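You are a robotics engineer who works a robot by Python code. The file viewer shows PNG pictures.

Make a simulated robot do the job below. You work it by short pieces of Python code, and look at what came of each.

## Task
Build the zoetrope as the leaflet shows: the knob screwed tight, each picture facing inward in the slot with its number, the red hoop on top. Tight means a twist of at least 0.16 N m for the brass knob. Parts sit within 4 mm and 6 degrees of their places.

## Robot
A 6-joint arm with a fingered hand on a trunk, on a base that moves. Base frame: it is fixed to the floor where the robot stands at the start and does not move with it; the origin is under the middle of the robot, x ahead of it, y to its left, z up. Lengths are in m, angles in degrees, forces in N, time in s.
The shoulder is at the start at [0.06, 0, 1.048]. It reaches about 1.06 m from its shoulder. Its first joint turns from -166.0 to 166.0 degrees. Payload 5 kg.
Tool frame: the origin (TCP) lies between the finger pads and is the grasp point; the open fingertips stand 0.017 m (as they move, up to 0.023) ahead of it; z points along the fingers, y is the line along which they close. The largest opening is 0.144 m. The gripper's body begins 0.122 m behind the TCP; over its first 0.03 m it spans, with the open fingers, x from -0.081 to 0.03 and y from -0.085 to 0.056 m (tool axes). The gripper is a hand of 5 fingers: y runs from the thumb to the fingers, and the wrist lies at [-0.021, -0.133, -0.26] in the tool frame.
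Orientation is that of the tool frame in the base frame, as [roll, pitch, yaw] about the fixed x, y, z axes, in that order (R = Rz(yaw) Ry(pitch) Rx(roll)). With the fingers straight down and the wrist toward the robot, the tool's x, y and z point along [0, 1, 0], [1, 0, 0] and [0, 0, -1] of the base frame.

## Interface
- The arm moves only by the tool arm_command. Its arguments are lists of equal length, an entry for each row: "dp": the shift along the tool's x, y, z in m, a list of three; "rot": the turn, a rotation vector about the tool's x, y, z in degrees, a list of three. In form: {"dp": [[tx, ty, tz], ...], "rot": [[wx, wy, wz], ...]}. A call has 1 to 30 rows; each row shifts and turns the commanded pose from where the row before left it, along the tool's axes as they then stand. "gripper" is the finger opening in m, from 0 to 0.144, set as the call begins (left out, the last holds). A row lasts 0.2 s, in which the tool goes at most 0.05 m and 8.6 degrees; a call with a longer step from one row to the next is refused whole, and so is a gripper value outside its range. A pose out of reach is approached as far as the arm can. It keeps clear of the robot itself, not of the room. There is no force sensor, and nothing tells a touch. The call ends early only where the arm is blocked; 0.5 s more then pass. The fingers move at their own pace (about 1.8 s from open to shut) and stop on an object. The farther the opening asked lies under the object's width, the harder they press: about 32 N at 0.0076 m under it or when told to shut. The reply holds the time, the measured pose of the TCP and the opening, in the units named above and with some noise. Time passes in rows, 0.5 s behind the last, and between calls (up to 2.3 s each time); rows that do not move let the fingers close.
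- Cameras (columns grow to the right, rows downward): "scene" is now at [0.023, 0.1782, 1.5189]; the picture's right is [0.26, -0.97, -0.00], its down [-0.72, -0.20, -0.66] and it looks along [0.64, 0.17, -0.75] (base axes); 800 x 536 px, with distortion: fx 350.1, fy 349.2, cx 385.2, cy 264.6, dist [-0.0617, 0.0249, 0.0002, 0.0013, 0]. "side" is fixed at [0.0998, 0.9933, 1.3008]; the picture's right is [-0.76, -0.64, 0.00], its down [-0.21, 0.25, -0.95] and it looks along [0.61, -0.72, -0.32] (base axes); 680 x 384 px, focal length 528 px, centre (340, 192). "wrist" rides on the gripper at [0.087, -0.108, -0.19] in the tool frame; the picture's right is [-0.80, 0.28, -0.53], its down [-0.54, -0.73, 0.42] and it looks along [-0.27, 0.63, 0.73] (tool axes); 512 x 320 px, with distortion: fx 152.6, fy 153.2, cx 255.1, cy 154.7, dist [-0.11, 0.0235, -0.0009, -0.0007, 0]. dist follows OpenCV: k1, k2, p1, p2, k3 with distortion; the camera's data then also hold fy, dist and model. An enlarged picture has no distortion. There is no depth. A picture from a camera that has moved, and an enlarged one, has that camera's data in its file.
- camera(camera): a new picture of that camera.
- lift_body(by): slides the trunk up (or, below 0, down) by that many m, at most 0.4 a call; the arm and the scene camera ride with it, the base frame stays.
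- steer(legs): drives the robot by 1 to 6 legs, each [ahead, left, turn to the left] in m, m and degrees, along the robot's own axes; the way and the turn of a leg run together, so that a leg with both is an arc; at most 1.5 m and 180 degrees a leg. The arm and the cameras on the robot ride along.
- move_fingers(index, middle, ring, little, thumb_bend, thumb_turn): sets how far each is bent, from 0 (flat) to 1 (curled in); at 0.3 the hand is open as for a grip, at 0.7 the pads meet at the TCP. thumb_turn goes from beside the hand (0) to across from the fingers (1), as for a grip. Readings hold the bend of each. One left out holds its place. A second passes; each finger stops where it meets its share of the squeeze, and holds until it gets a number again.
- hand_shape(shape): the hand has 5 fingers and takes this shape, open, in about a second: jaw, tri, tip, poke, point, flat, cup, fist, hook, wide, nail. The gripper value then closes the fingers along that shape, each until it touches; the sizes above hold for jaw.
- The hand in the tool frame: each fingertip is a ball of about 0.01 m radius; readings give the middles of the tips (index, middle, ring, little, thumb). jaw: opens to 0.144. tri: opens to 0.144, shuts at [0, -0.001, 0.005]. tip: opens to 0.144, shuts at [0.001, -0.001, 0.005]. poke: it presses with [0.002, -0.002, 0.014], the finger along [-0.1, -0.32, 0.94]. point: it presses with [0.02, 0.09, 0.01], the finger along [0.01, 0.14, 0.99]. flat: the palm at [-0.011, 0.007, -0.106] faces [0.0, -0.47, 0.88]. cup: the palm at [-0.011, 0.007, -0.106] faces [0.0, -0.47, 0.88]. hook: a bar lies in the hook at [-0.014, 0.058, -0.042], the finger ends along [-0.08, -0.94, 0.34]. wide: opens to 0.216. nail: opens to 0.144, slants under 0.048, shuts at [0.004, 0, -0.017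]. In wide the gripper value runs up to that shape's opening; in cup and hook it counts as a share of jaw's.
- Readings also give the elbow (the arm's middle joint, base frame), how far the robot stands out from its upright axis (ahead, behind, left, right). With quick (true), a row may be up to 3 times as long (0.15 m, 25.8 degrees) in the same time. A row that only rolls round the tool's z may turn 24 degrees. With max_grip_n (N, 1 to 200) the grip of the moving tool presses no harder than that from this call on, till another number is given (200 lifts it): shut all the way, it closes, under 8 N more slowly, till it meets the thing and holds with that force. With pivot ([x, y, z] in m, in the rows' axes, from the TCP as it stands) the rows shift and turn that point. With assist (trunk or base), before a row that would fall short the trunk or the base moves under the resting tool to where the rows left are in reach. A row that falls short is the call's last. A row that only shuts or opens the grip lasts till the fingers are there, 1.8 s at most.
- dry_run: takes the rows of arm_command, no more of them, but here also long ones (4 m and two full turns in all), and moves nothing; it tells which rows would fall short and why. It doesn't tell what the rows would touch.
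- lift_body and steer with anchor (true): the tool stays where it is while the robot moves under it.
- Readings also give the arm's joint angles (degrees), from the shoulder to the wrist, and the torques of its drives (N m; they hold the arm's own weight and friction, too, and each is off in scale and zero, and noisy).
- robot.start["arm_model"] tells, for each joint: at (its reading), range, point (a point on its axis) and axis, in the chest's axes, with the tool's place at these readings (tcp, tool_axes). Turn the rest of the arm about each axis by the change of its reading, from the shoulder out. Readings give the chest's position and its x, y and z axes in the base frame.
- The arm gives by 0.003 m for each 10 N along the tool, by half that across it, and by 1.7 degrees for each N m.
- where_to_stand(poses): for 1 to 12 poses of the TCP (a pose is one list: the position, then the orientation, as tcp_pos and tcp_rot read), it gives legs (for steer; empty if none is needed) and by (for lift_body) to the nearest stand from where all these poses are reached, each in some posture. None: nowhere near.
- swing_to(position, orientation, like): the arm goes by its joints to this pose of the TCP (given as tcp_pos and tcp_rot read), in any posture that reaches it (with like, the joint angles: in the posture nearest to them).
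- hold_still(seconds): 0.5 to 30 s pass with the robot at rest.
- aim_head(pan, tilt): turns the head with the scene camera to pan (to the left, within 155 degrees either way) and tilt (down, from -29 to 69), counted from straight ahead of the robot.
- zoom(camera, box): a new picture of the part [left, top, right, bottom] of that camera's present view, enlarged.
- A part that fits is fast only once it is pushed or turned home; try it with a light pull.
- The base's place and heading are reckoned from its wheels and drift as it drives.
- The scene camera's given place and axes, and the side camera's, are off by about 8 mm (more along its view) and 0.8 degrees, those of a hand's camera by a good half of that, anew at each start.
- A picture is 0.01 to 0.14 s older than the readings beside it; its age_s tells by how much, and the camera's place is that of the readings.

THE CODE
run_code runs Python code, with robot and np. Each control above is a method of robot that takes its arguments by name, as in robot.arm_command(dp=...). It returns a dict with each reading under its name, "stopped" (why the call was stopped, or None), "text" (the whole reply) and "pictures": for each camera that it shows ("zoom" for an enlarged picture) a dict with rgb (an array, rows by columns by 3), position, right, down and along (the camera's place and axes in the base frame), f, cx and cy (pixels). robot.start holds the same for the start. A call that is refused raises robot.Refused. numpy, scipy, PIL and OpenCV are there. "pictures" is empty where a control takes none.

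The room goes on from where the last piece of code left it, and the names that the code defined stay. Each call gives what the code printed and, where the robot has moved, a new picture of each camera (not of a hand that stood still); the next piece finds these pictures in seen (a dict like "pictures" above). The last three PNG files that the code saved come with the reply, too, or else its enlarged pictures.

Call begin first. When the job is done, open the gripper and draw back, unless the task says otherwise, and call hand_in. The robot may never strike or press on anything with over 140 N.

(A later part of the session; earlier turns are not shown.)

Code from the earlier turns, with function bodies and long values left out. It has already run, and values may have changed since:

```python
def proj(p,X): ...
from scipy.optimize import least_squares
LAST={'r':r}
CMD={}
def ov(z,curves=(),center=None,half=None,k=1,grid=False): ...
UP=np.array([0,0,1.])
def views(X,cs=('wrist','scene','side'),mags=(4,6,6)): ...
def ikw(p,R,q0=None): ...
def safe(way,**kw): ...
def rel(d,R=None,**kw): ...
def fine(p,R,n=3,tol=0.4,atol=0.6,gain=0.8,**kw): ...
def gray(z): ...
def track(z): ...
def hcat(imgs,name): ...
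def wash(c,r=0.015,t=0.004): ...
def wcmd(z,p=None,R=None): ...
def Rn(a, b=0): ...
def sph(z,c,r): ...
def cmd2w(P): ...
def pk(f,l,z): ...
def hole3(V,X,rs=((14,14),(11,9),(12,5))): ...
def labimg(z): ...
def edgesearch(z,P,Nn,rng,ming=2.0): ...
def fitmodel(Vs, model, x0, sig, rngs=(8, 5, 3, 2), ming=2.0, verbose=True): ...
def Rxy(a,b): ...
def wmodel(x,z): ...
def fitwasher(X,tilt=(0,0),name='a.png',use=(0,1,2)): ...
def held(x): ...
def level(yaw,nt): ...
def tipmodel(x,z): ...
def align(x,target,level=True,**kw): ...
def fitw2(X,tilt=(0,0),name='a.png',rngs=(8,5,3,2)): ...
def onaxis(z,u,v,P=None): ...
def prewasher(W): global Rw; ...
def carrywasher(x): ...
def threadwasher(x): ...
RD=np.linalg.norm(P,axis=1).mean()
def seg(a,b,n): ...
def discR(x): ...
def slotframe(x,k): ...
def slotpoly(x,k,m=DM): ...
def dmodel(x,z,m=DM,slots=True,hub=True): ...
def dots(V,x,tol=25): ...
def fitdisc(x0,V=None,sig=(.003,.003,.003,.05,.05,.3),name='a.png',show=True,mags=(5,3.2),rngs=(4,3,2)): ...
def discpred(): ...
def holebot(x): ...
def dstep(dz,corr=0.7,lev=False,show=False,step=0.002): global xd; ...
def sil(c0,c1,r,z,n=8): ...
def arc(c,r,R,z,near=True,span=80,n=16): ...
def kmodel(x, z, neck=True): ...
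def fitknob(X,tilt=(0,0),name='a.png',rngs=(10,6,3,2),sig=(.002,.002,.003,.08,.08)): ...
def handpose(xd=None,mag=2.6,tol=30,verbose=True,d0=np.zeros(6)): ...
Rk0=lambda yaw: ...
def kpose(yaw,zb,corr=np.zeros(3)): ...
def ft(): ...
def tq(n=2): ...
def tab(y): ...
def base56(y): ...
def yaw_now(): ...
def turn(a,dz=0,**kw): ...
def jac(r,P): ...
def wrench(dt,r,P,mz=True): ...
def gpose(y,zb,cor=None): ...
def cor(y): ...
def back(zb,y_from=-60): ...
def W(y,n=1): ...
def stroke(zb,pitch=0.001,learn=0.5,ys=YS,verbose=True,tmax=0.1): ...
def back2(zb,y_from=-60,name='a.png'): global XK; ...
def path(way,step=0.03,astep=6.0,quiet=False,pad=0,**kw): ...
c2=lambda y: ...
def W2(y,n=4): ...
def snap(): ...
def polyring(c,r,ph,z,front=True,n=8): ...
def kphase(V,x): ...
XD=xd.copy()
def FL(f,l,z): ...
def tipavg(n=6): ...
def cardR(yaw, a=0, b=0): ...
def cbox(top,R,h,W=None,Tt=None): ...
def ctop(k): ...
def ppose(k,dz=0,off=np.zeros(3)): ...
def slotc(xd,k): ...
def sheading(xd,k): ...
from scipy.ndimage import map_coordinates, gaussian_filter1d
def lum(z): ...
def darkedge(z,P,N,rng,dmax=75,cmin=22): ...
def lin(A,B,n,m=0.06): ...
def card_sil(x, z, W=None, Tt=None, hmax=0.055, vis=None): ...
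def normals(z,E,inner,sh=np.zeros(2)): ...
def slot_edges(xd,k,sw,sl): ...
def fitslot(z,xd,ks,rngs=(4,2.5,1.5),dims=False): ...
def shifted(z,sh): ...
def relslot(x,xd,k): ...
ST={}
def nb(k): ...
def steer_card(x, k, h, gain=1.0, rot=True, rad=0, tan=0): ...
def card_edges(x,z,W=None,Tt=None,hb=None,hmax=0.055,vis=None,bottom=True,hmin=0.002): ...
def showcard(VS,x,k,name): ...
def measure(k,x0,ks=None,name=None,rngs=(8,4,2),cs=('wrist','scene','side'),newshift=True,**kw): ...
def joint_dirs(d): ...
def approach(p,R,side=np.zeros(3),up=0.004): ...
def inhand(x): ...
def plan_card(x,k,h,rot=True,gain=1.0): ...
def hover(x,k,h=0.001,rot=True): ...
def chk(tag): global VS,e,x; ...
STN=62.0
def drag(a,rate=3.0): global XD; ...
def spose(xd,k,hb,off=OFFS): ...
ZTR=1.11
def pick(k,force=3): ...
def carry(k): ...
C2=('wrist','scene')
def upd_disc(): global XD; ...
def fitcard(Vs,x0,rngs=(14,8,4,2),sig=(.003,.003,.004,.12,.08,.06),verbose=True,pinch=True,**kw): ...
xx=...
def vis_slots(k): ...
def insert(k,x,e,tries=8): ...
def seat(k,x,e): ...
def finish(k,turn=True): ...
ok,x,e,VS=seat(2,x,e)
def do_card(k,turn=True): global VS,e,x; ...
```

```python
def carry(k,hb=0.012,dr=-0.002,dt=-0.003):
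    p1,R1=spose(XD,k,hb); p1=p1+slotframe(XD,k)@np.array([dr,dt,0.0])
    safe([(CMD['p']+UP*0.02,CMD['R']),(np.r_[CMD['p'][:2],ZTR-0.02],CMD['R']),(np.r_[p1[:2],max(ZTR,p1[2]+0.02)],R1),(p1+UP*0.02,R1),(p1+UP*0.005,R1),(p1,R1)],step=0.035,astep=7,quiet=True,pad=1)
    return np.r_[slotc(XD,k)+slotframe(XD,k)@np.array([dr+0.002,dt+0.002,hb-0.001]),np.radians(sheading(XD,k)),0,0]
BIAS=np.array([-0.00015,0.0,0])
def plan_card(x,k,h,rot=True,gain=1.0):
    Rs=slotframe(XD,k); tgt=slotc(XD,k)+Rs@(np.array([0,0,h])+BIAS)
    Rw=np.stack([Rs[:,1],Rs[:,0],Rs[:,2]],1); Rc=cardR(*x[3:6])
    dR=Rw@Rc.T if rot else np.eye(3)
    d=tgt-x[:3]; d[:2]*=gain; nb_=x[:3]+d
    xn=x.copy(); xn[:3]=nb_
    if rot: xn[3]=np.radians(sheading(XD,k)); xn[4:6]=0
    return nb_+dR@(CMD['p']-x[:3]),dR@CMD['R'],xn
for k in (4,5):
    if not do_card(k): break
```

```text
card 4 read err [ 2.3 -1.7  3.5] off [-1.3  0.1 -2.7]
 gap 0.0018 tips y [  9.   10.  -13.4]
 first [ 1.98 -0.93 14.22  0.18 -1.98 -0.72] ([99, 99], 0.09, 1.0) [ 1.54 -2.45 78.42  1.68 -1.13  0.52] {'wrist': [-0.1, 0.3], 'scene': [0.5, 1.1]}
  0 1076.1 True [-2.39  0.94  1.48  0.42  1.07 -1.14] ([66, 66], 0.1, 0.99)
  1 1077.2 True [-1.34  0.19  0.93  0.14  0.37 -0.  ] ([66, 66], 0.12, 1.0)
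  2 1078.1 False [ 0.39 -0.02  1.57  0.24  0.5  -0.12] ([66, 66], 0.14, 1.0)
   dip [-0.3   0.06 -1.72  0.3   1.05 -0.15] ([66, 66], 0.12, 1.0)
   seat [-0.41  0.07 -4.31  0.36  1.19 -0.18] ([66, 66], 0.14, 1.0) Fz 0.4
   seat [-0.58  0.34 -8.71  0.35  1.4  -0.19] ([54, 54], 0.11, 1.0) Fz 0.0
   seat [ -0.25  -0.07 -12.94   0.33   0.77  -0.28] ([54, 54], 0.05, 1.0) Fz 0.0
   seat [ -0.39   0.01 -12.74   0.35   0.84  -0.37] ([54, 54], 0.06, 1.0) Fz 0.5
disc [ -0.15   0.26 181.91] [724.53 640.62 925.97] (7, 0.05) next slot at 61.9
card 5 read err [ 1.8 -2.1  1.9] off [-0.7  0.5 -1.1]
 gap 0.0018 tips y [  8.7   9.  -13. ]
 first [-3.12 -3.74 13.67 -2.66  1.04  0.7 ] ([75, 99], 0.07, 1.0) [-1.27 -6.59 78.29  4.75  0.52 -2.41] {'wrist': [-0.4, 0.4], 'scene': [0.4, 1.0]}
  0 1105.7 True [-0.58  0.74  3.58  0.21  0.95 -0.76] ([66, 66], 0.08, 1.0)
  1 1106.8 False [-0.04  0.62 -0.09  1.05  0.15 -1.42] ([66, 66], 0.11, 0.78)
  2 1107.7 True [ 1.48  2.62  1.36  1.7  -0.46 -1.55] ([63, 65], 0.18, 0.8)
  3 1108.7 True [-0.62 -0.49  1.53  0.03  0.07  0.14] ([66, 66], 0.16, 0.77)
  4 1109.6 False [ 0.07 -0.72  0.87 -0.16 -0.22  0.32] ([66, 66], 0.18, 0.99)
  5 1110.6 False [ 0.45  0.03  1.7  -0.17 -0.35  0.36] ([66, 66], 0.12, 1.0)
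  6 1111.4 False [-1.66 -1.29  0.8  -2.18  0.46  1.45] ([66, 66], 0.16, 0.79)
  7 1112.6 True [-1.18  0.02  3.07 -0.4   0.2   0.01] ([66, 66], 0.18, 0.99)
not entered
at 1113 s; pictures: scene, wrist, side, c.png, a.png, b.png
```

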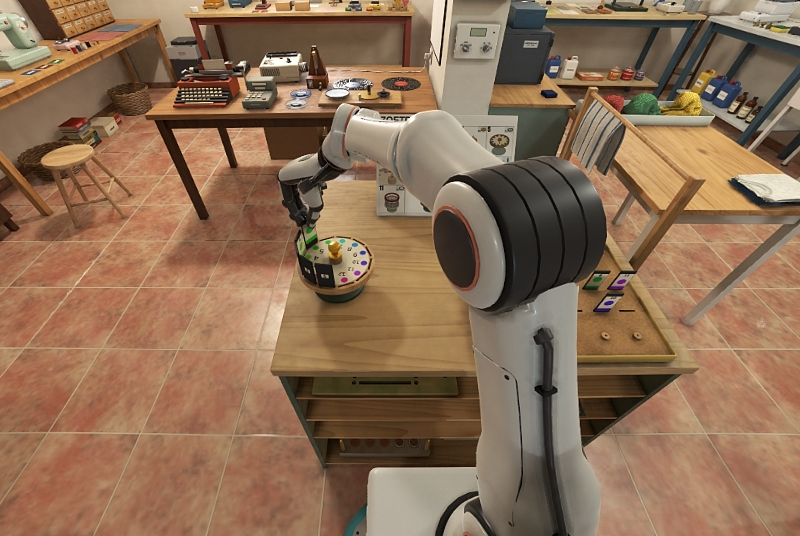

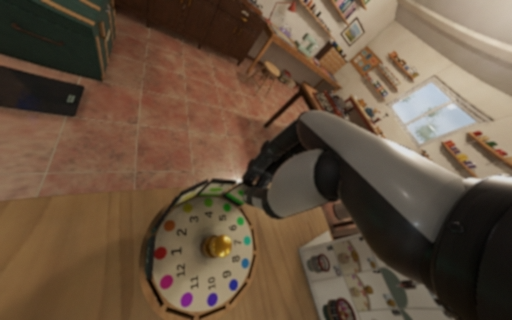

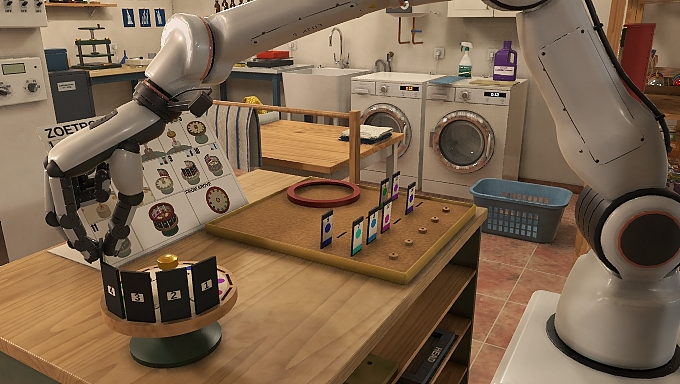

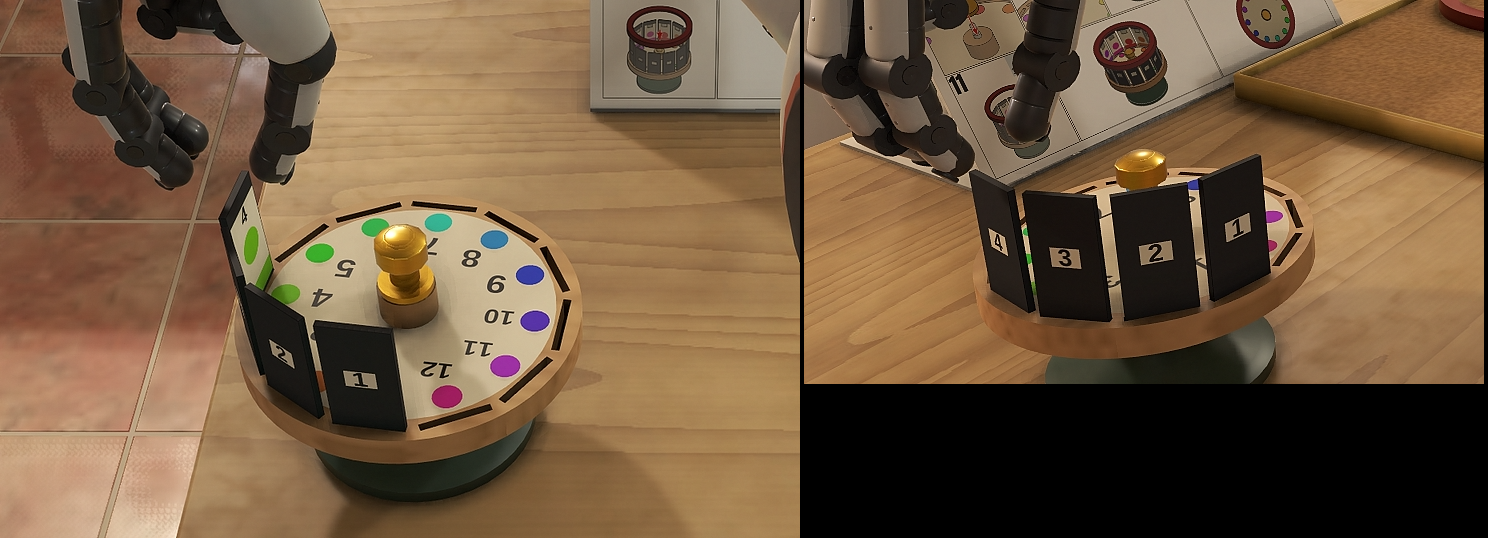

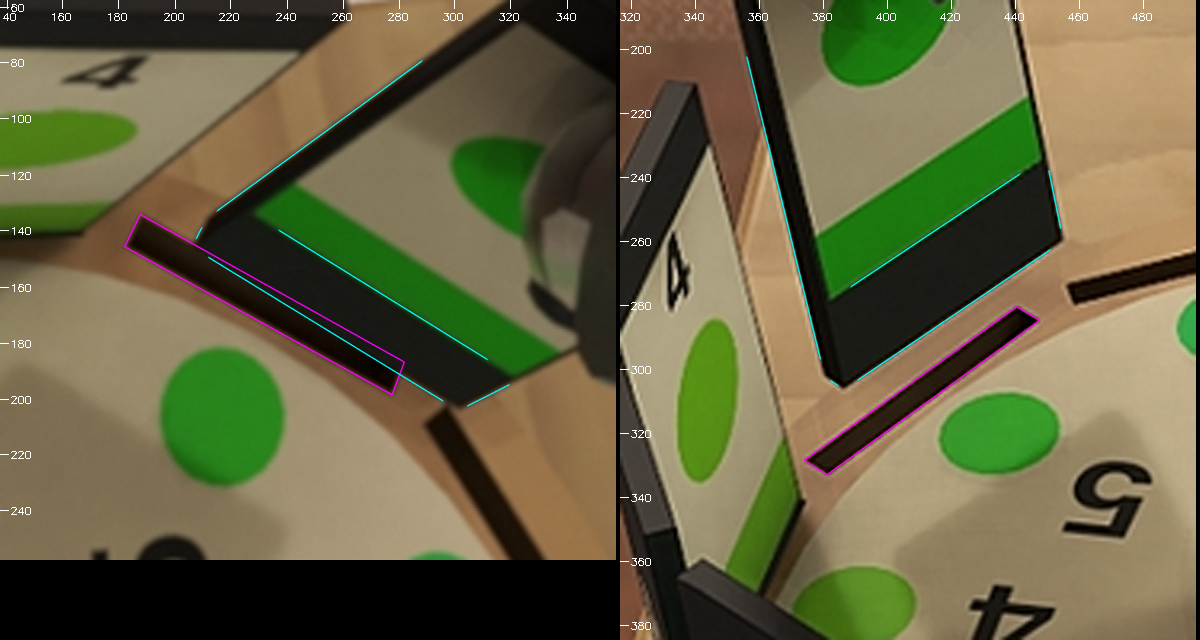

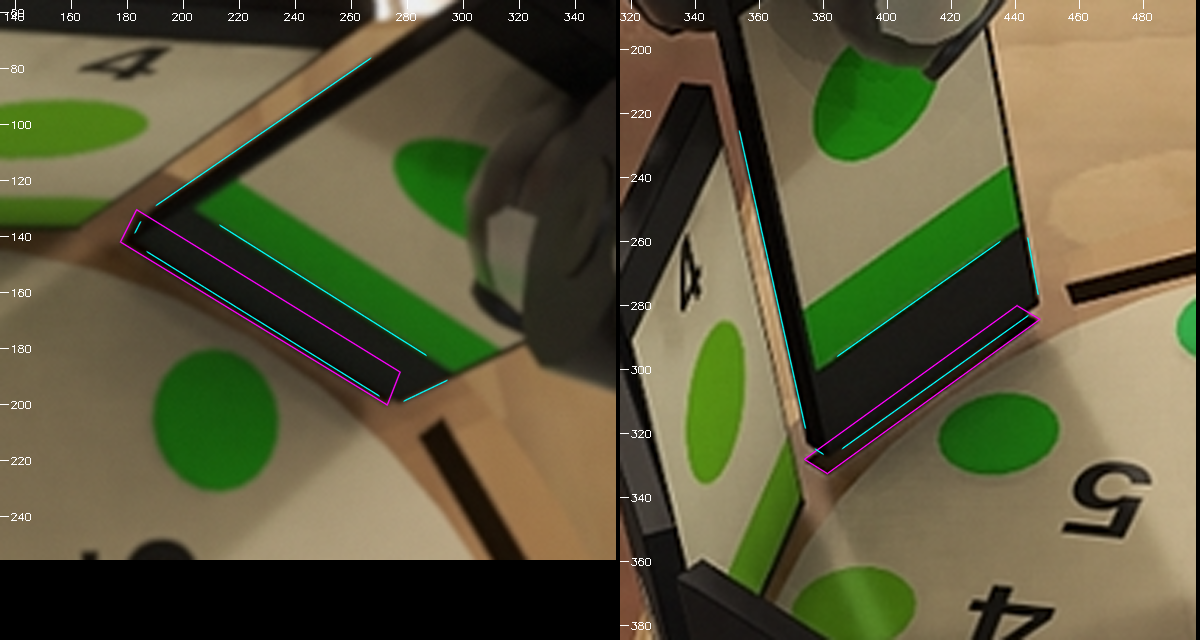

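```python
def darkedge(z,P,N,rng,dmax=75,cmin=22):
    L=lum(z); ss=np.arange(-rng-5,rng+5.01,0.25)
    Q=P[:,None,:]+N[:,None,:]*ss[None,:,None]
    v=map_coordinates(L,[Q[...,1],Q[...,0]],order=1,mode='nearest')
    vs=gaussian_filter1d(v,3,axis=1); g=np.gradient(vs,axis=1)
    m=10; inside=np.maximum(np.roll(vs,m,1),np.roll(vs,m+5,1)); outside=np.roll(vs,-m,1)
    sc=g*(inside<dmax)*(np.abs(ss)<=rng)[None]*(1-0.3*np.abs(ss)[None]/max(rng,1))
    i=np.argmax(sc,1); r=np.arange(len(P)); i=np.clip(i,17,len(ss)-18)
    for _ in range(4):
        i=np.where(g[r,i+1]>g[r,i],i+1,np.where(g[r,i-1]>g[r,i],i-1,i)); i=np.clip(i,16,len(ss)-17)
    a,b,c=g[r,i-1],g[r,i],g[r,i+1]; d=np.clip(0.5*(a-c)/(a-2*b+c-1e-9),-1,1)
    s=ss[i]+0.25*d; H,Wd=L.shape
    ok=(outside[r,i]-inside[r,i]>cmin)&(inside[r,i]<dmax)&(np.abs(s)<=rng)&(P[:,0]>4)&(P[:,1]>4)&(P[:,0]<Wd-5)&(P[:,1]<H-5)
    return s,ok
def measure(k,x0,ks=None,name=None,rngs=(8,4,2),cs=C2,newshift=True,**kw):
    X=slotc(XD,k)+UP*0.02
    V=views(X,cs=cs,mags=(6,6,6)); VS=[]
    for z in V:
        c=z['cam']
        if c=='wrist':
            h=handpose(verbose=False)
            if h is None: raise RuntimeError('no hand pose')
            z=wcmd(z,*h); LAST['hp']=h
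        if (newshift or c=='wrist') and ks:
            y,n,m=fitslot(z,XD,ks)
            if n>25 and np.abs(y[:2]).max()<3: ST[c]=y[:2]
        VS.append(shifted(z,ST[c]))
    kw.setdefault('bottom',False); best=None; xs=np.array(x0[:6])
    Rs=slotframe(XD,k)
    for j,(rr,d) in enumerate([(rngs,0),((6,6,4,2),0),((8,8,5,3,2),-1),((8,8,5,3,2),1),((10,6,3,2),None)]):
        xi=xs.copy() if d is not None else best[1].copy()
        if d: xi[:3]+=Rs@np.array([0,0.0015*d,0])
        x=fitcard(VS,xi,rngs=rr,verbose=False,**kw)[:6]; f=LAST['fit']; sc=sum(f[0])*f[2]
        if best is None or sc>best[0]: best=(sc,x,f)
        if f[2]>0.94 and min(f[0])>=50: break
    _,x,LAST['fit']=best; e=relslot(x,XD,k)
    if name: showcard(VS,x,k,name)
    return x,e,VS
BIAS=np.array([0.00005,0.0,0])
def insert(k,x,e,tries=10):
    ks=vis_slots(k)
    MK=dict(newshift=False,rngs=(12,7,4,2),cs=C2,ks=ks)
    for it in range(tries):
        rot=abs(e[3])>0.5 or abs(e[4])>1.4 or abs(e[5])>1.0
        big=abs(e[3])>2 or np.abs(e[4:]).max()>2
        xn=hover(x,k,0.003 if big else 0.0018,rot); x,e,VS=measure(k,xn,**MK); print(' ',it,LAST['r']['time'],rot,e.round(2),LAST['fit'])
        if abs(e[0]-0.05)+abs(e[3])*0.33<0.7 and abs(e[1])<0.6 and e[2]<4:
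            d=e[2]/1000+0.002; rel([0,0,-d],step=0.0015); x[2]-=d*0.7
            upd_disc(); x,e,VS=measure(k,x,hmin=0.005,**MK); print('   dip',e.round(2),LAST['fit'])
            if e[2]<-1.0 and abs(e[0])<1: return True,x,e,VS
            rel([0,0,0.004]); x[2]+=0.0025; upd_disc(); x,e,VS=measure(k,x,**MK); print('   up',e.round(2))
    return False,x,e,VS
def rest_card(k,turn=True):
    global x,e,VS
    ok,x,e,VS=insert(k,x,e)
    if not ok: showcard(VS,x,k,'b.png'); print('not entered'); return False
    ok,x,e,VS=seat(k,x,e); showcard(VS,x,k,'b.png')
    if not ok: print('not seated'); return False
    finish(k,turn)
    V=views(XD[:3]+UP*0.03,cs=('scene','side'),mags=(4.5,2.5)); hcat([ov(z,[]) for z in V],'c.png')
    return True
upd_disc(); print(LAST['dots'],(XD[:3]*1000).round(2),np.degrees(XD[3:]).round(2))
x,e,VS=measure(5,x,ks=vis_slots(5)); print(e.round(2),LAST['fit'],inhand(x),ST)
rest_card(5)
```

```text
(7, 0.05) [724.47 640.56 925.97] [ -0.16   0.25 181.96]
[-1.24 -0.05  3.25 -0.41  0.09  0.01] ([66, 66], 0.07, 1.0) [ 0.26 -5.9  79.32  4.92 -0.81 -2.13] {'wrist': array([-0.11277149, -0.23706878]), 'scene': array([0.09136335, 1.00255816]), 'side': array([-0.23170845,  2.21475845])}
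  0 1113.5 False [ 0.49  0.15  1.38 -0.31  0.12  0.04] ([66, 66], 0.08, 1.0)
   dip [-0.3   0.07 -2.14 -0.6   1.09 -1.81] ([66, 66], 0.11, 1.0)
   seat [-0.43  0.3  -3.2  -0.38  1.13 -1.81] ([66, 66], 0.11, 0.98) Fz -1.2
   seat [-0.32  0.3  -8.68 -0.36  1.01 -1.74] ([54, 54], 0.15, 0.99) Fz -0.6
   seat [ -0.33   0.45 -12.37  -0.19   1.06  -1.84] ([53, 54], 0.15, 0.98) Fz -0.4
   seat [  0.33   0.44 -12.8    2.79  -0.29  -0.71] ([35, 34], 0.08, 1.0) Fz -0.7
disc [ -0.15   0.25 211.7 ] [724.4  640.48 925.99] (6, 0.02) next slot at 61.7
at 1124 s; pictures: scene, wrist, side, b.png, c.png
```

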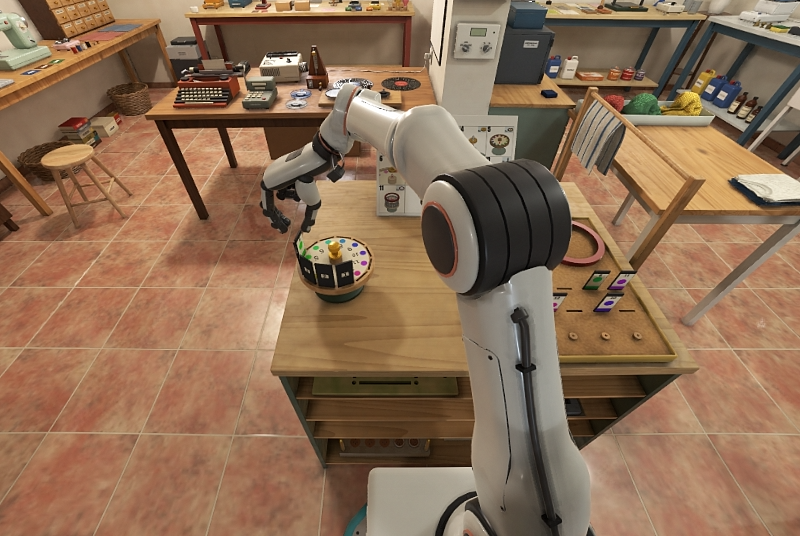

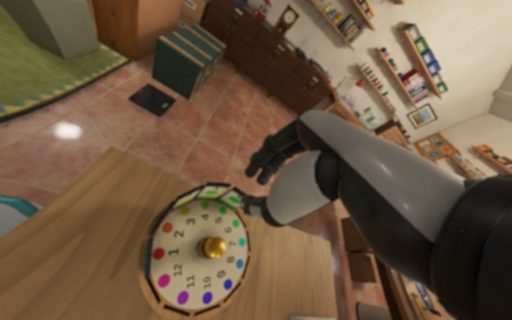

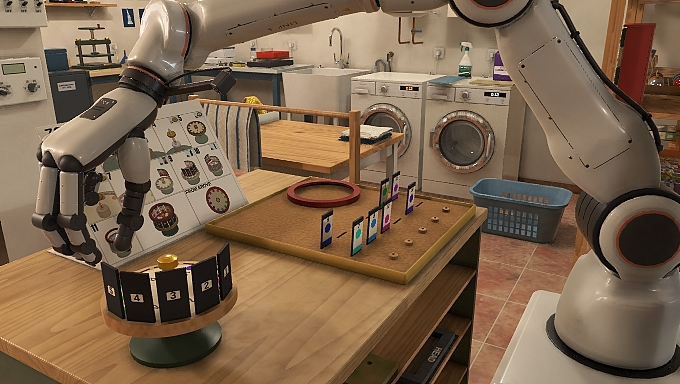

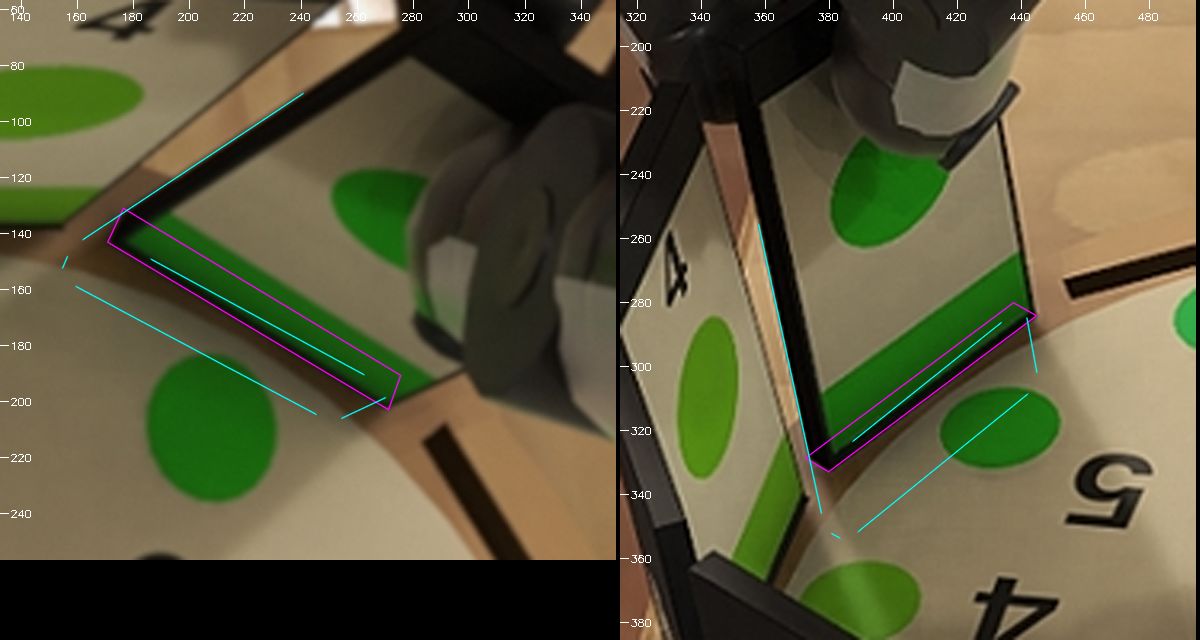

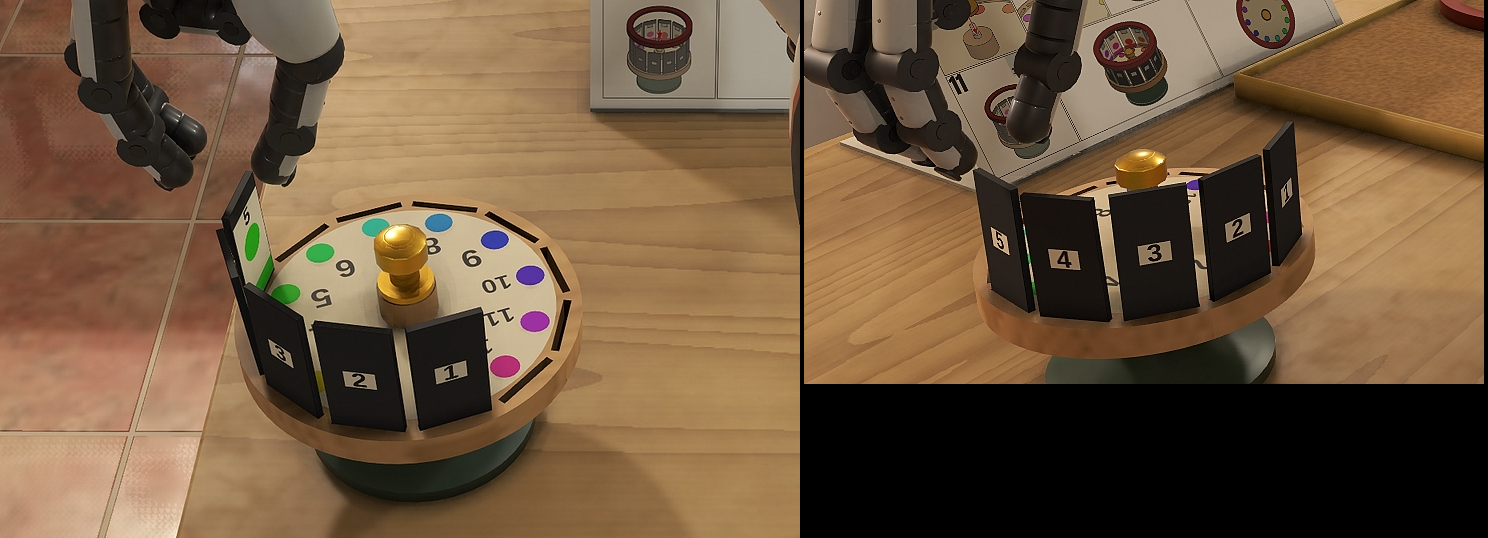

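```python
def upd_disc():
    global XD
    V=views(XD[:3],cs=('scene',),mags=(4.5,)); x0=XD.copy(); x0[:5]=XD1[:5]; sig=np.array([.001,.001,.0001,.001,.001,.3]); x=XD.copy()
    for it in range(2):
        D=dots(V,x)
        if len(D)<2: print('few dots',len(D)); return XD
        f=lambda y:np.r_[np.concatenate([proj(z,(x0+y*sig)[:3]+slotframe(x0+y*sig,k)[:,0]*RD)[0]-uv for z,k,uv in D]),y*0.2]
        s=least_squares(f,(x-x0)/sig,loss='cauchy',f_scale=0.4); x=x0+s.x*sig
    LAST['dots']=(len(D),round(float(np.median(abs(s.fun))),2)); XD=x; return x
XD1=np.array([0.72445,0.6405,0.9260,np.radians(-0.15),np.radians(0.28),0])
def do_card(k,turn=True):
    global x,e,VS
    pick(k); x0=carry(k); upd_disc()
    x,e,VS=measure(k,x0,ks=[k]+vis_slots(k),rngs=(16,10,6,4,2),bottom=True,cs=C2); print(' first',e.round(2),LAST['fit'],inhand(x),{c:ST[c].round(1).tolist() for c in C2})
    showcard(VS,x,k,'a.png')
    if min(LAST['fit'][0])<55 or LAST['fit'][2]<0.8 or not 7<e[2]<17: print('BAD first fit'); return False
    return rest_card(k,turn)
for k in (6,7,8):
    if not do_card(k): break
```

```text
card 6 read err [ 2.3 -2.3  2.9] off [-1.2  0.7 -2.1]
 gap 0.0 tips y [ 10.   10.1 -12.5]
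 first [ 1.4  -4.01 13.74 -1.85 -2.18  0.64] ([99, 99], 0.09, 1.0) [-1.86 -2.05 78.75  1.55  0.61 -1.39] {'wrist': [-0.5, 0.4], 'scene': [0.4, 1.0]}
  0 1144.1 True [-0.58  0.78  3.52  0.51  0.94 -0.71] ([66, 66], 0.13, 1.0)
  1 1145.1 True [-0.38 -0.26  1.58 -0.11  0.22  0.17] ([66, 66], 0.1, 1.0)
   dip [-0.54  0.04 -2.46  0.52 -0.22  0.23] ([66, 66], 0.06, 1.0)
   seat [-0.5   0.02 -3.85  0.51 -0.19  0.29] ([66, 66], 0.09, 1.0) Fz -0.3
   seat [-0.59  0.21 -8.4   0.4  -0.35  0.19] ([54, 54], 0.07, 1.0) Fz -0.7
   seat [ -1.2    0.66 -12.27  -0.38   0.1   -0.35] ([30, 30], 0.04, 1.0) Fz -0.0
   seat [ -1.36   0.67 -11.99  -1.73  -0.34  -0.57] ([30, 30], 0.04, 1.0) Fz -1.0
not seated
at 1149 s; pictures: scene, wrist, side, a.png, b.png
```

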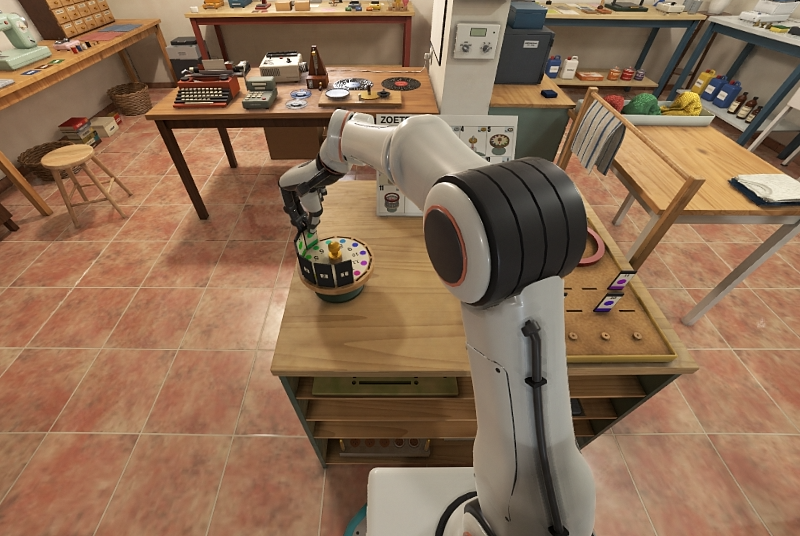

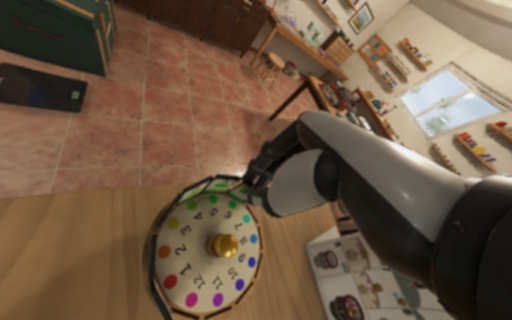

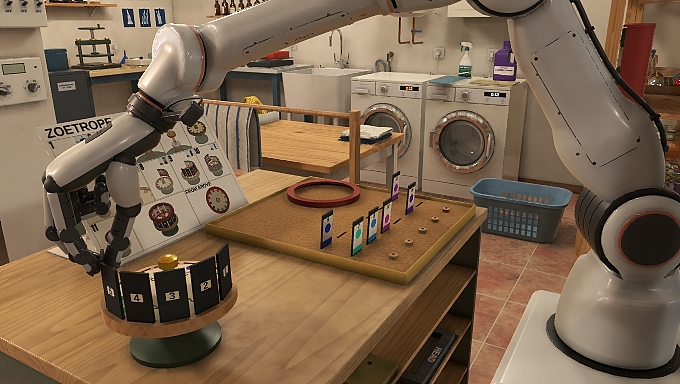

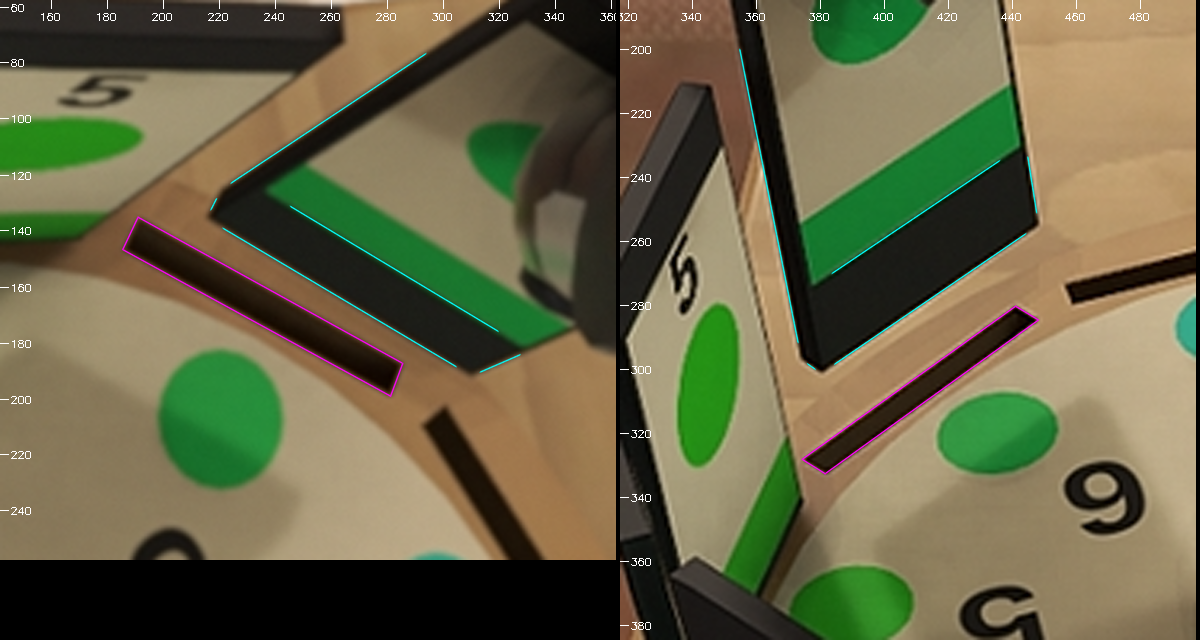

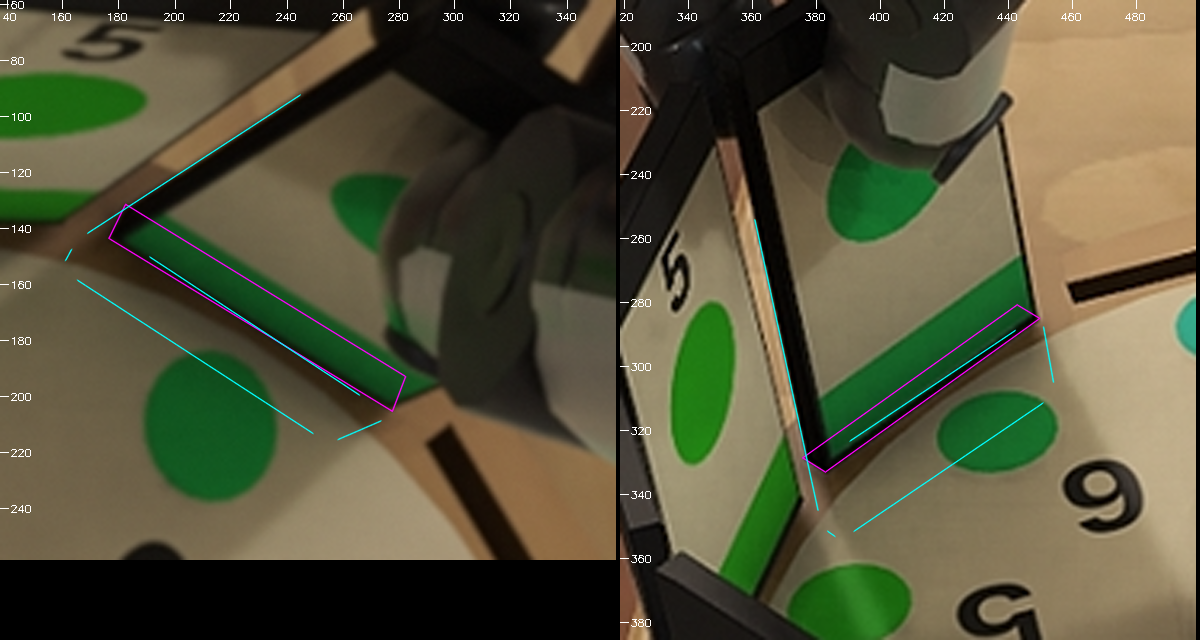

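```python
def seat(k,x,e):
    MK=dict(newshift=False,rngs=(10,6,4,2),cs=C2,ks=vis_slots(k))
    for d in (0.002,None):
        if d is None: d=np.clip(e[2]/1000+0.0085,0.001,0.006)
        h0=e[2]; rel([0,0,-d],step=0.002); x[2]-=d; upd_disc()
        x,e,VS=measure(k,x,hmin=max(0.005,-(x[2]-XD[2])+0.003),**MK); print('   seat',e.round(2),LAST['fit'])
        if h0-e[2]<d*1000*0.4: return False,x,e,VS
    d=e[2]/1000+0.0139; rel([0,0,-d],step=0.002,pad=1); x[2]=XD[2]-0.0131; upd_disc()
    _,_,VS=measure(k,x,hmin=0.016,**MK)
    return True,x,e,VS
finish(6)
for k in (7,8):
    if not do_card(k): break
```

```text
disc [ -0.14   0.29 242.27] [724.75 640.3  925.98] (4, 0.05) next slot at 62.3
card 7 read err [ 2.7 -2.2  1.7] off [-1.7  0.6 -0.9]
 gap 0.0003 tips y [  8.8  10.1 -12.3]
 first [-1.77 -2.31 11.72  1.7   0.33  1.15] ([73, 99], 0.12, 1.0) [ 0.54 -4.85 78.76  3.94  0.88  1.83] {'wrist': [-0.1, 0.5], 'scene': [0.0, 1.0]}
  0 1173.0 True [-0.7   1.23  3.04  0.4   0.57 -0.73] ([66, 66], 0.11, 1.0)
  1 1174.0 False [ 0.27 -0.29  2.18  0.45  0.61 -0.86] ([66, 66], 0.12, 0.92)
   dip [-0.19 -0.17 -2.88  0.81  0.56 -0.01] ([66, 66], 0.07, 1.0)
   seat [-1.03  0.83 -2.75  1.22  1.18 -1.14] ([66, 66], 0.1, 0.91)
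not seated
at 1176 s; pictures: scene, wrist, side, a.png, b.png
```

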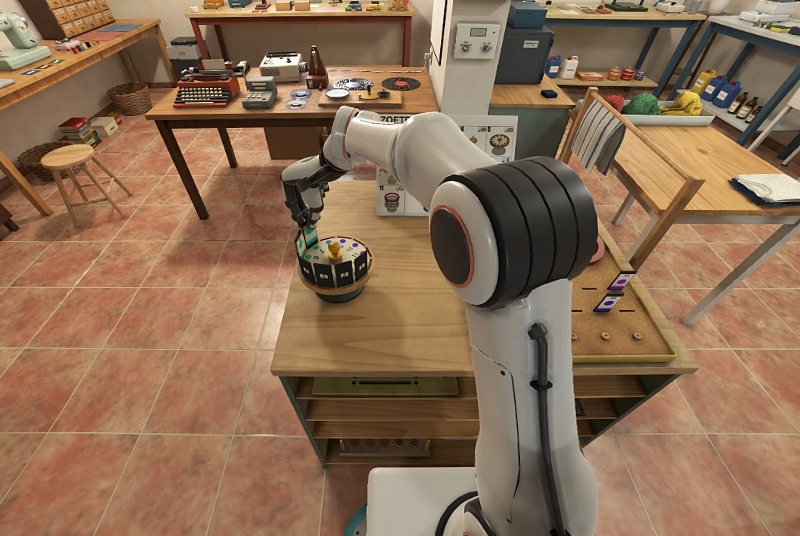

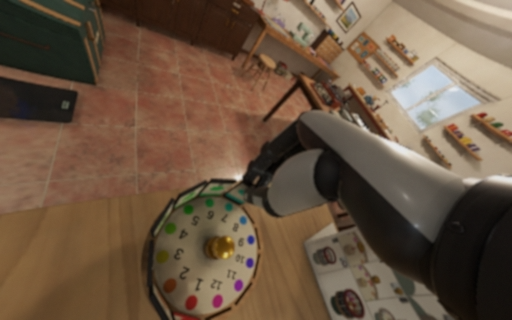

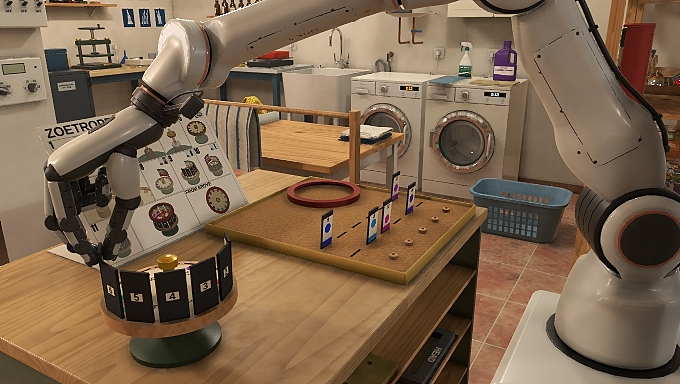

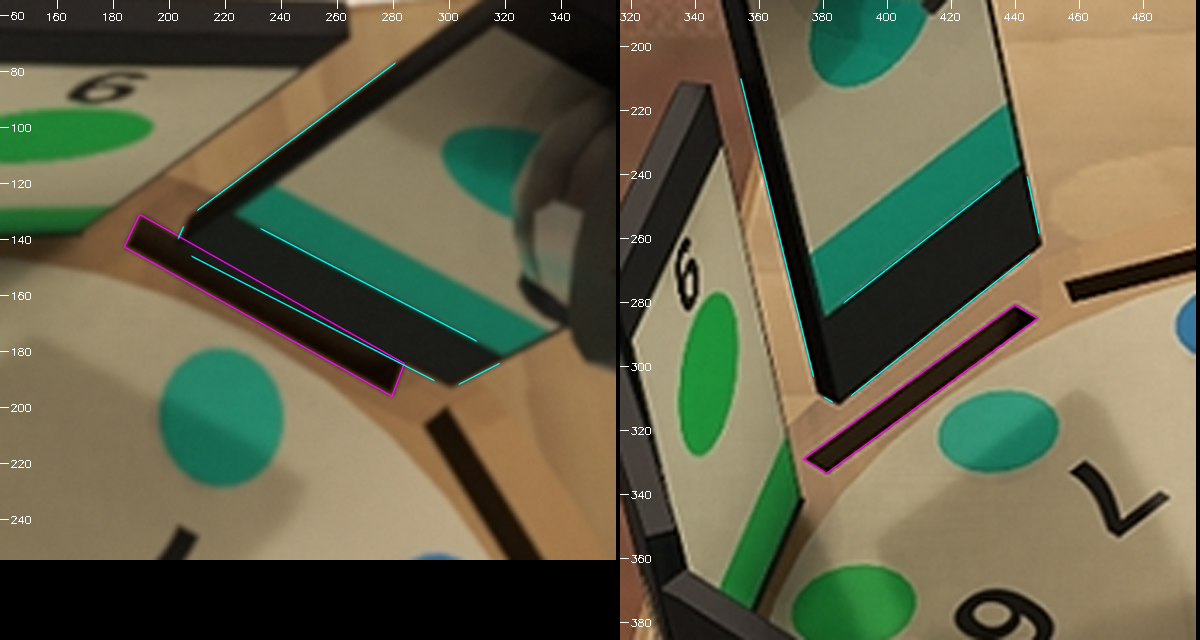

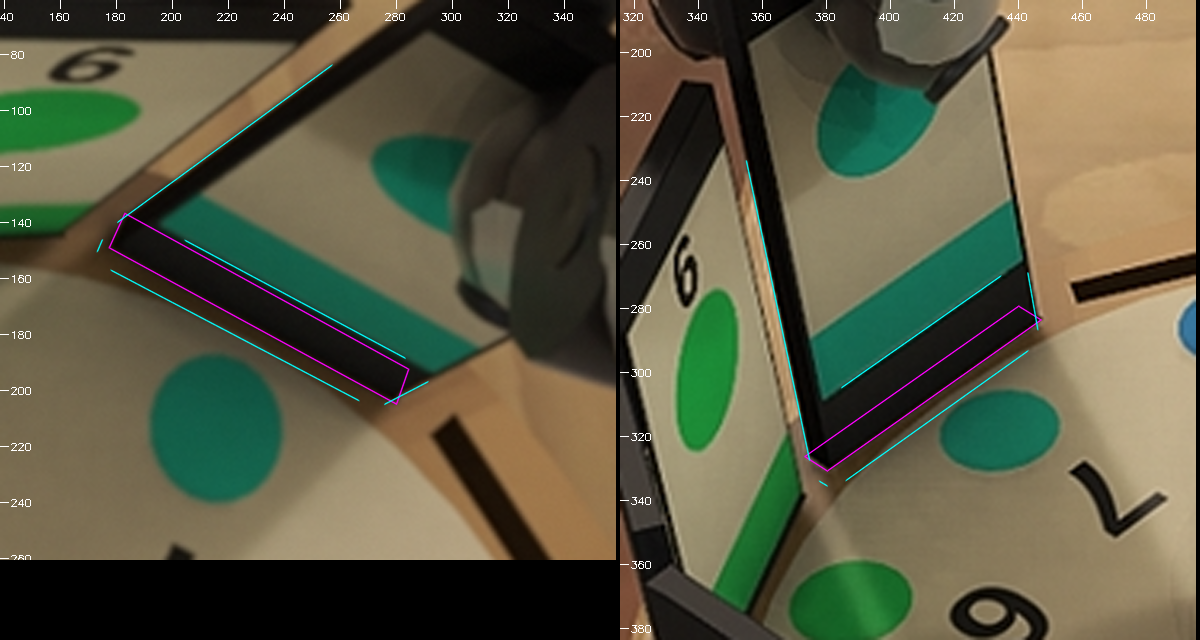

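```python
def seat(k,x,e):
    MK=dict(newshift=False,rngs=(10,6,4,2),cs=C2,ks=vis_slots(k))
    for d,need in ((0.002,-2.0),(None,-6.0)):
        if d is None: d=np.clip(e[2]/1000+0.0085,0.001,0.006)
        rel([0,0,-d],step=0.002,pad=1); x[2]-=d; upd_disc()
        x,e,VS=measure(k,x,hmin=max(0.005,-(x[2]-XD[2])+0.003),**MK); print('   seat',e.round(2),LAST['fit'])
        if e[2]>need: return False,x,e,VS
    d=e[2]/1000+0.0139; rel([0,0,-d],step=0.002,pad=1); x[2]=XD[2]-0.0131; upd_disc()
    _,_,VS=measure(k,x,hmin=0.016,**MK)
    return True,x,e,VS
ok,x,e,VS=seat(7,x,e); showcard(VS,x,7,'d.png')
if ok:
    finish(7); print(do_card(8))
```

```text
seat [-0.69  0.48 -6.23  1.08  1.   -0.4 ] ([66, 66], 0.07, 0.95)
   seat [-0.44  0.05 -7.94  0.28  0.45  0.22] ([54, 54], 0.13, 1.0)
disc [ -0.15   0.28 271.68] [724.46 640.48 925.99] (3, 0.02) next slot at 61.7
card 8 read err [ 1.3 -2.7  1.2] off [-0.2  1.1 -0.4]
 gap 0.0008 tips y [  9.7   9.5 -11.2]
 first [-0.52 -0.59 12.66 -0.95 -0.74 -0.37] ([99, 99], 0.12, 1.0) [ 1.2  -3.67 79.34  2.84 -0.34 -0.7 ] {'wrist': [0.0, 0.5], 'scene': [0.3, 1.0]}
  0 1203.1 True [-0.77 -0.22  2.51  0.02  0.77 -0.48] ([66, 66], 0.1, 1.0)
  1 1204.0 False [ 0.64  1.44  2.65  0.86  0.39 -1.61] ([66, 66], 0.1, 0.99)
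  2 1205.1 True [ 0.02  0.67  1.29  0.34 -0.12 -0.16] ([66, 66], 0.11, 1.0)
  3 1206.1 False [-0.21 -0.23  1.64  0.26 -0.2  -0.06] ([66, 66], 0.08, 1.0)
   dip [-0.01 -0.19 -1.31  0.3  -0.25 -0.13] ([66, 66], 0.09, 1.0)
   seat [ 0.07 -0.2  -4.01  0.28 -0.23 -0.1 ] ([66, 66], 0.06, 1.0)
   seat [-0.15 -0.1  -8.21  0.44  0.14 -0.08] ([54, 54], 0.05, 1.0)
disc [ -0.14   0.3  301.08] [724.38 640.71 925.97] (4, 0.05) next slot at 61.1
True
at 1216 s; pictures: scene, wrist, side, a.png, b.png, c.png
```

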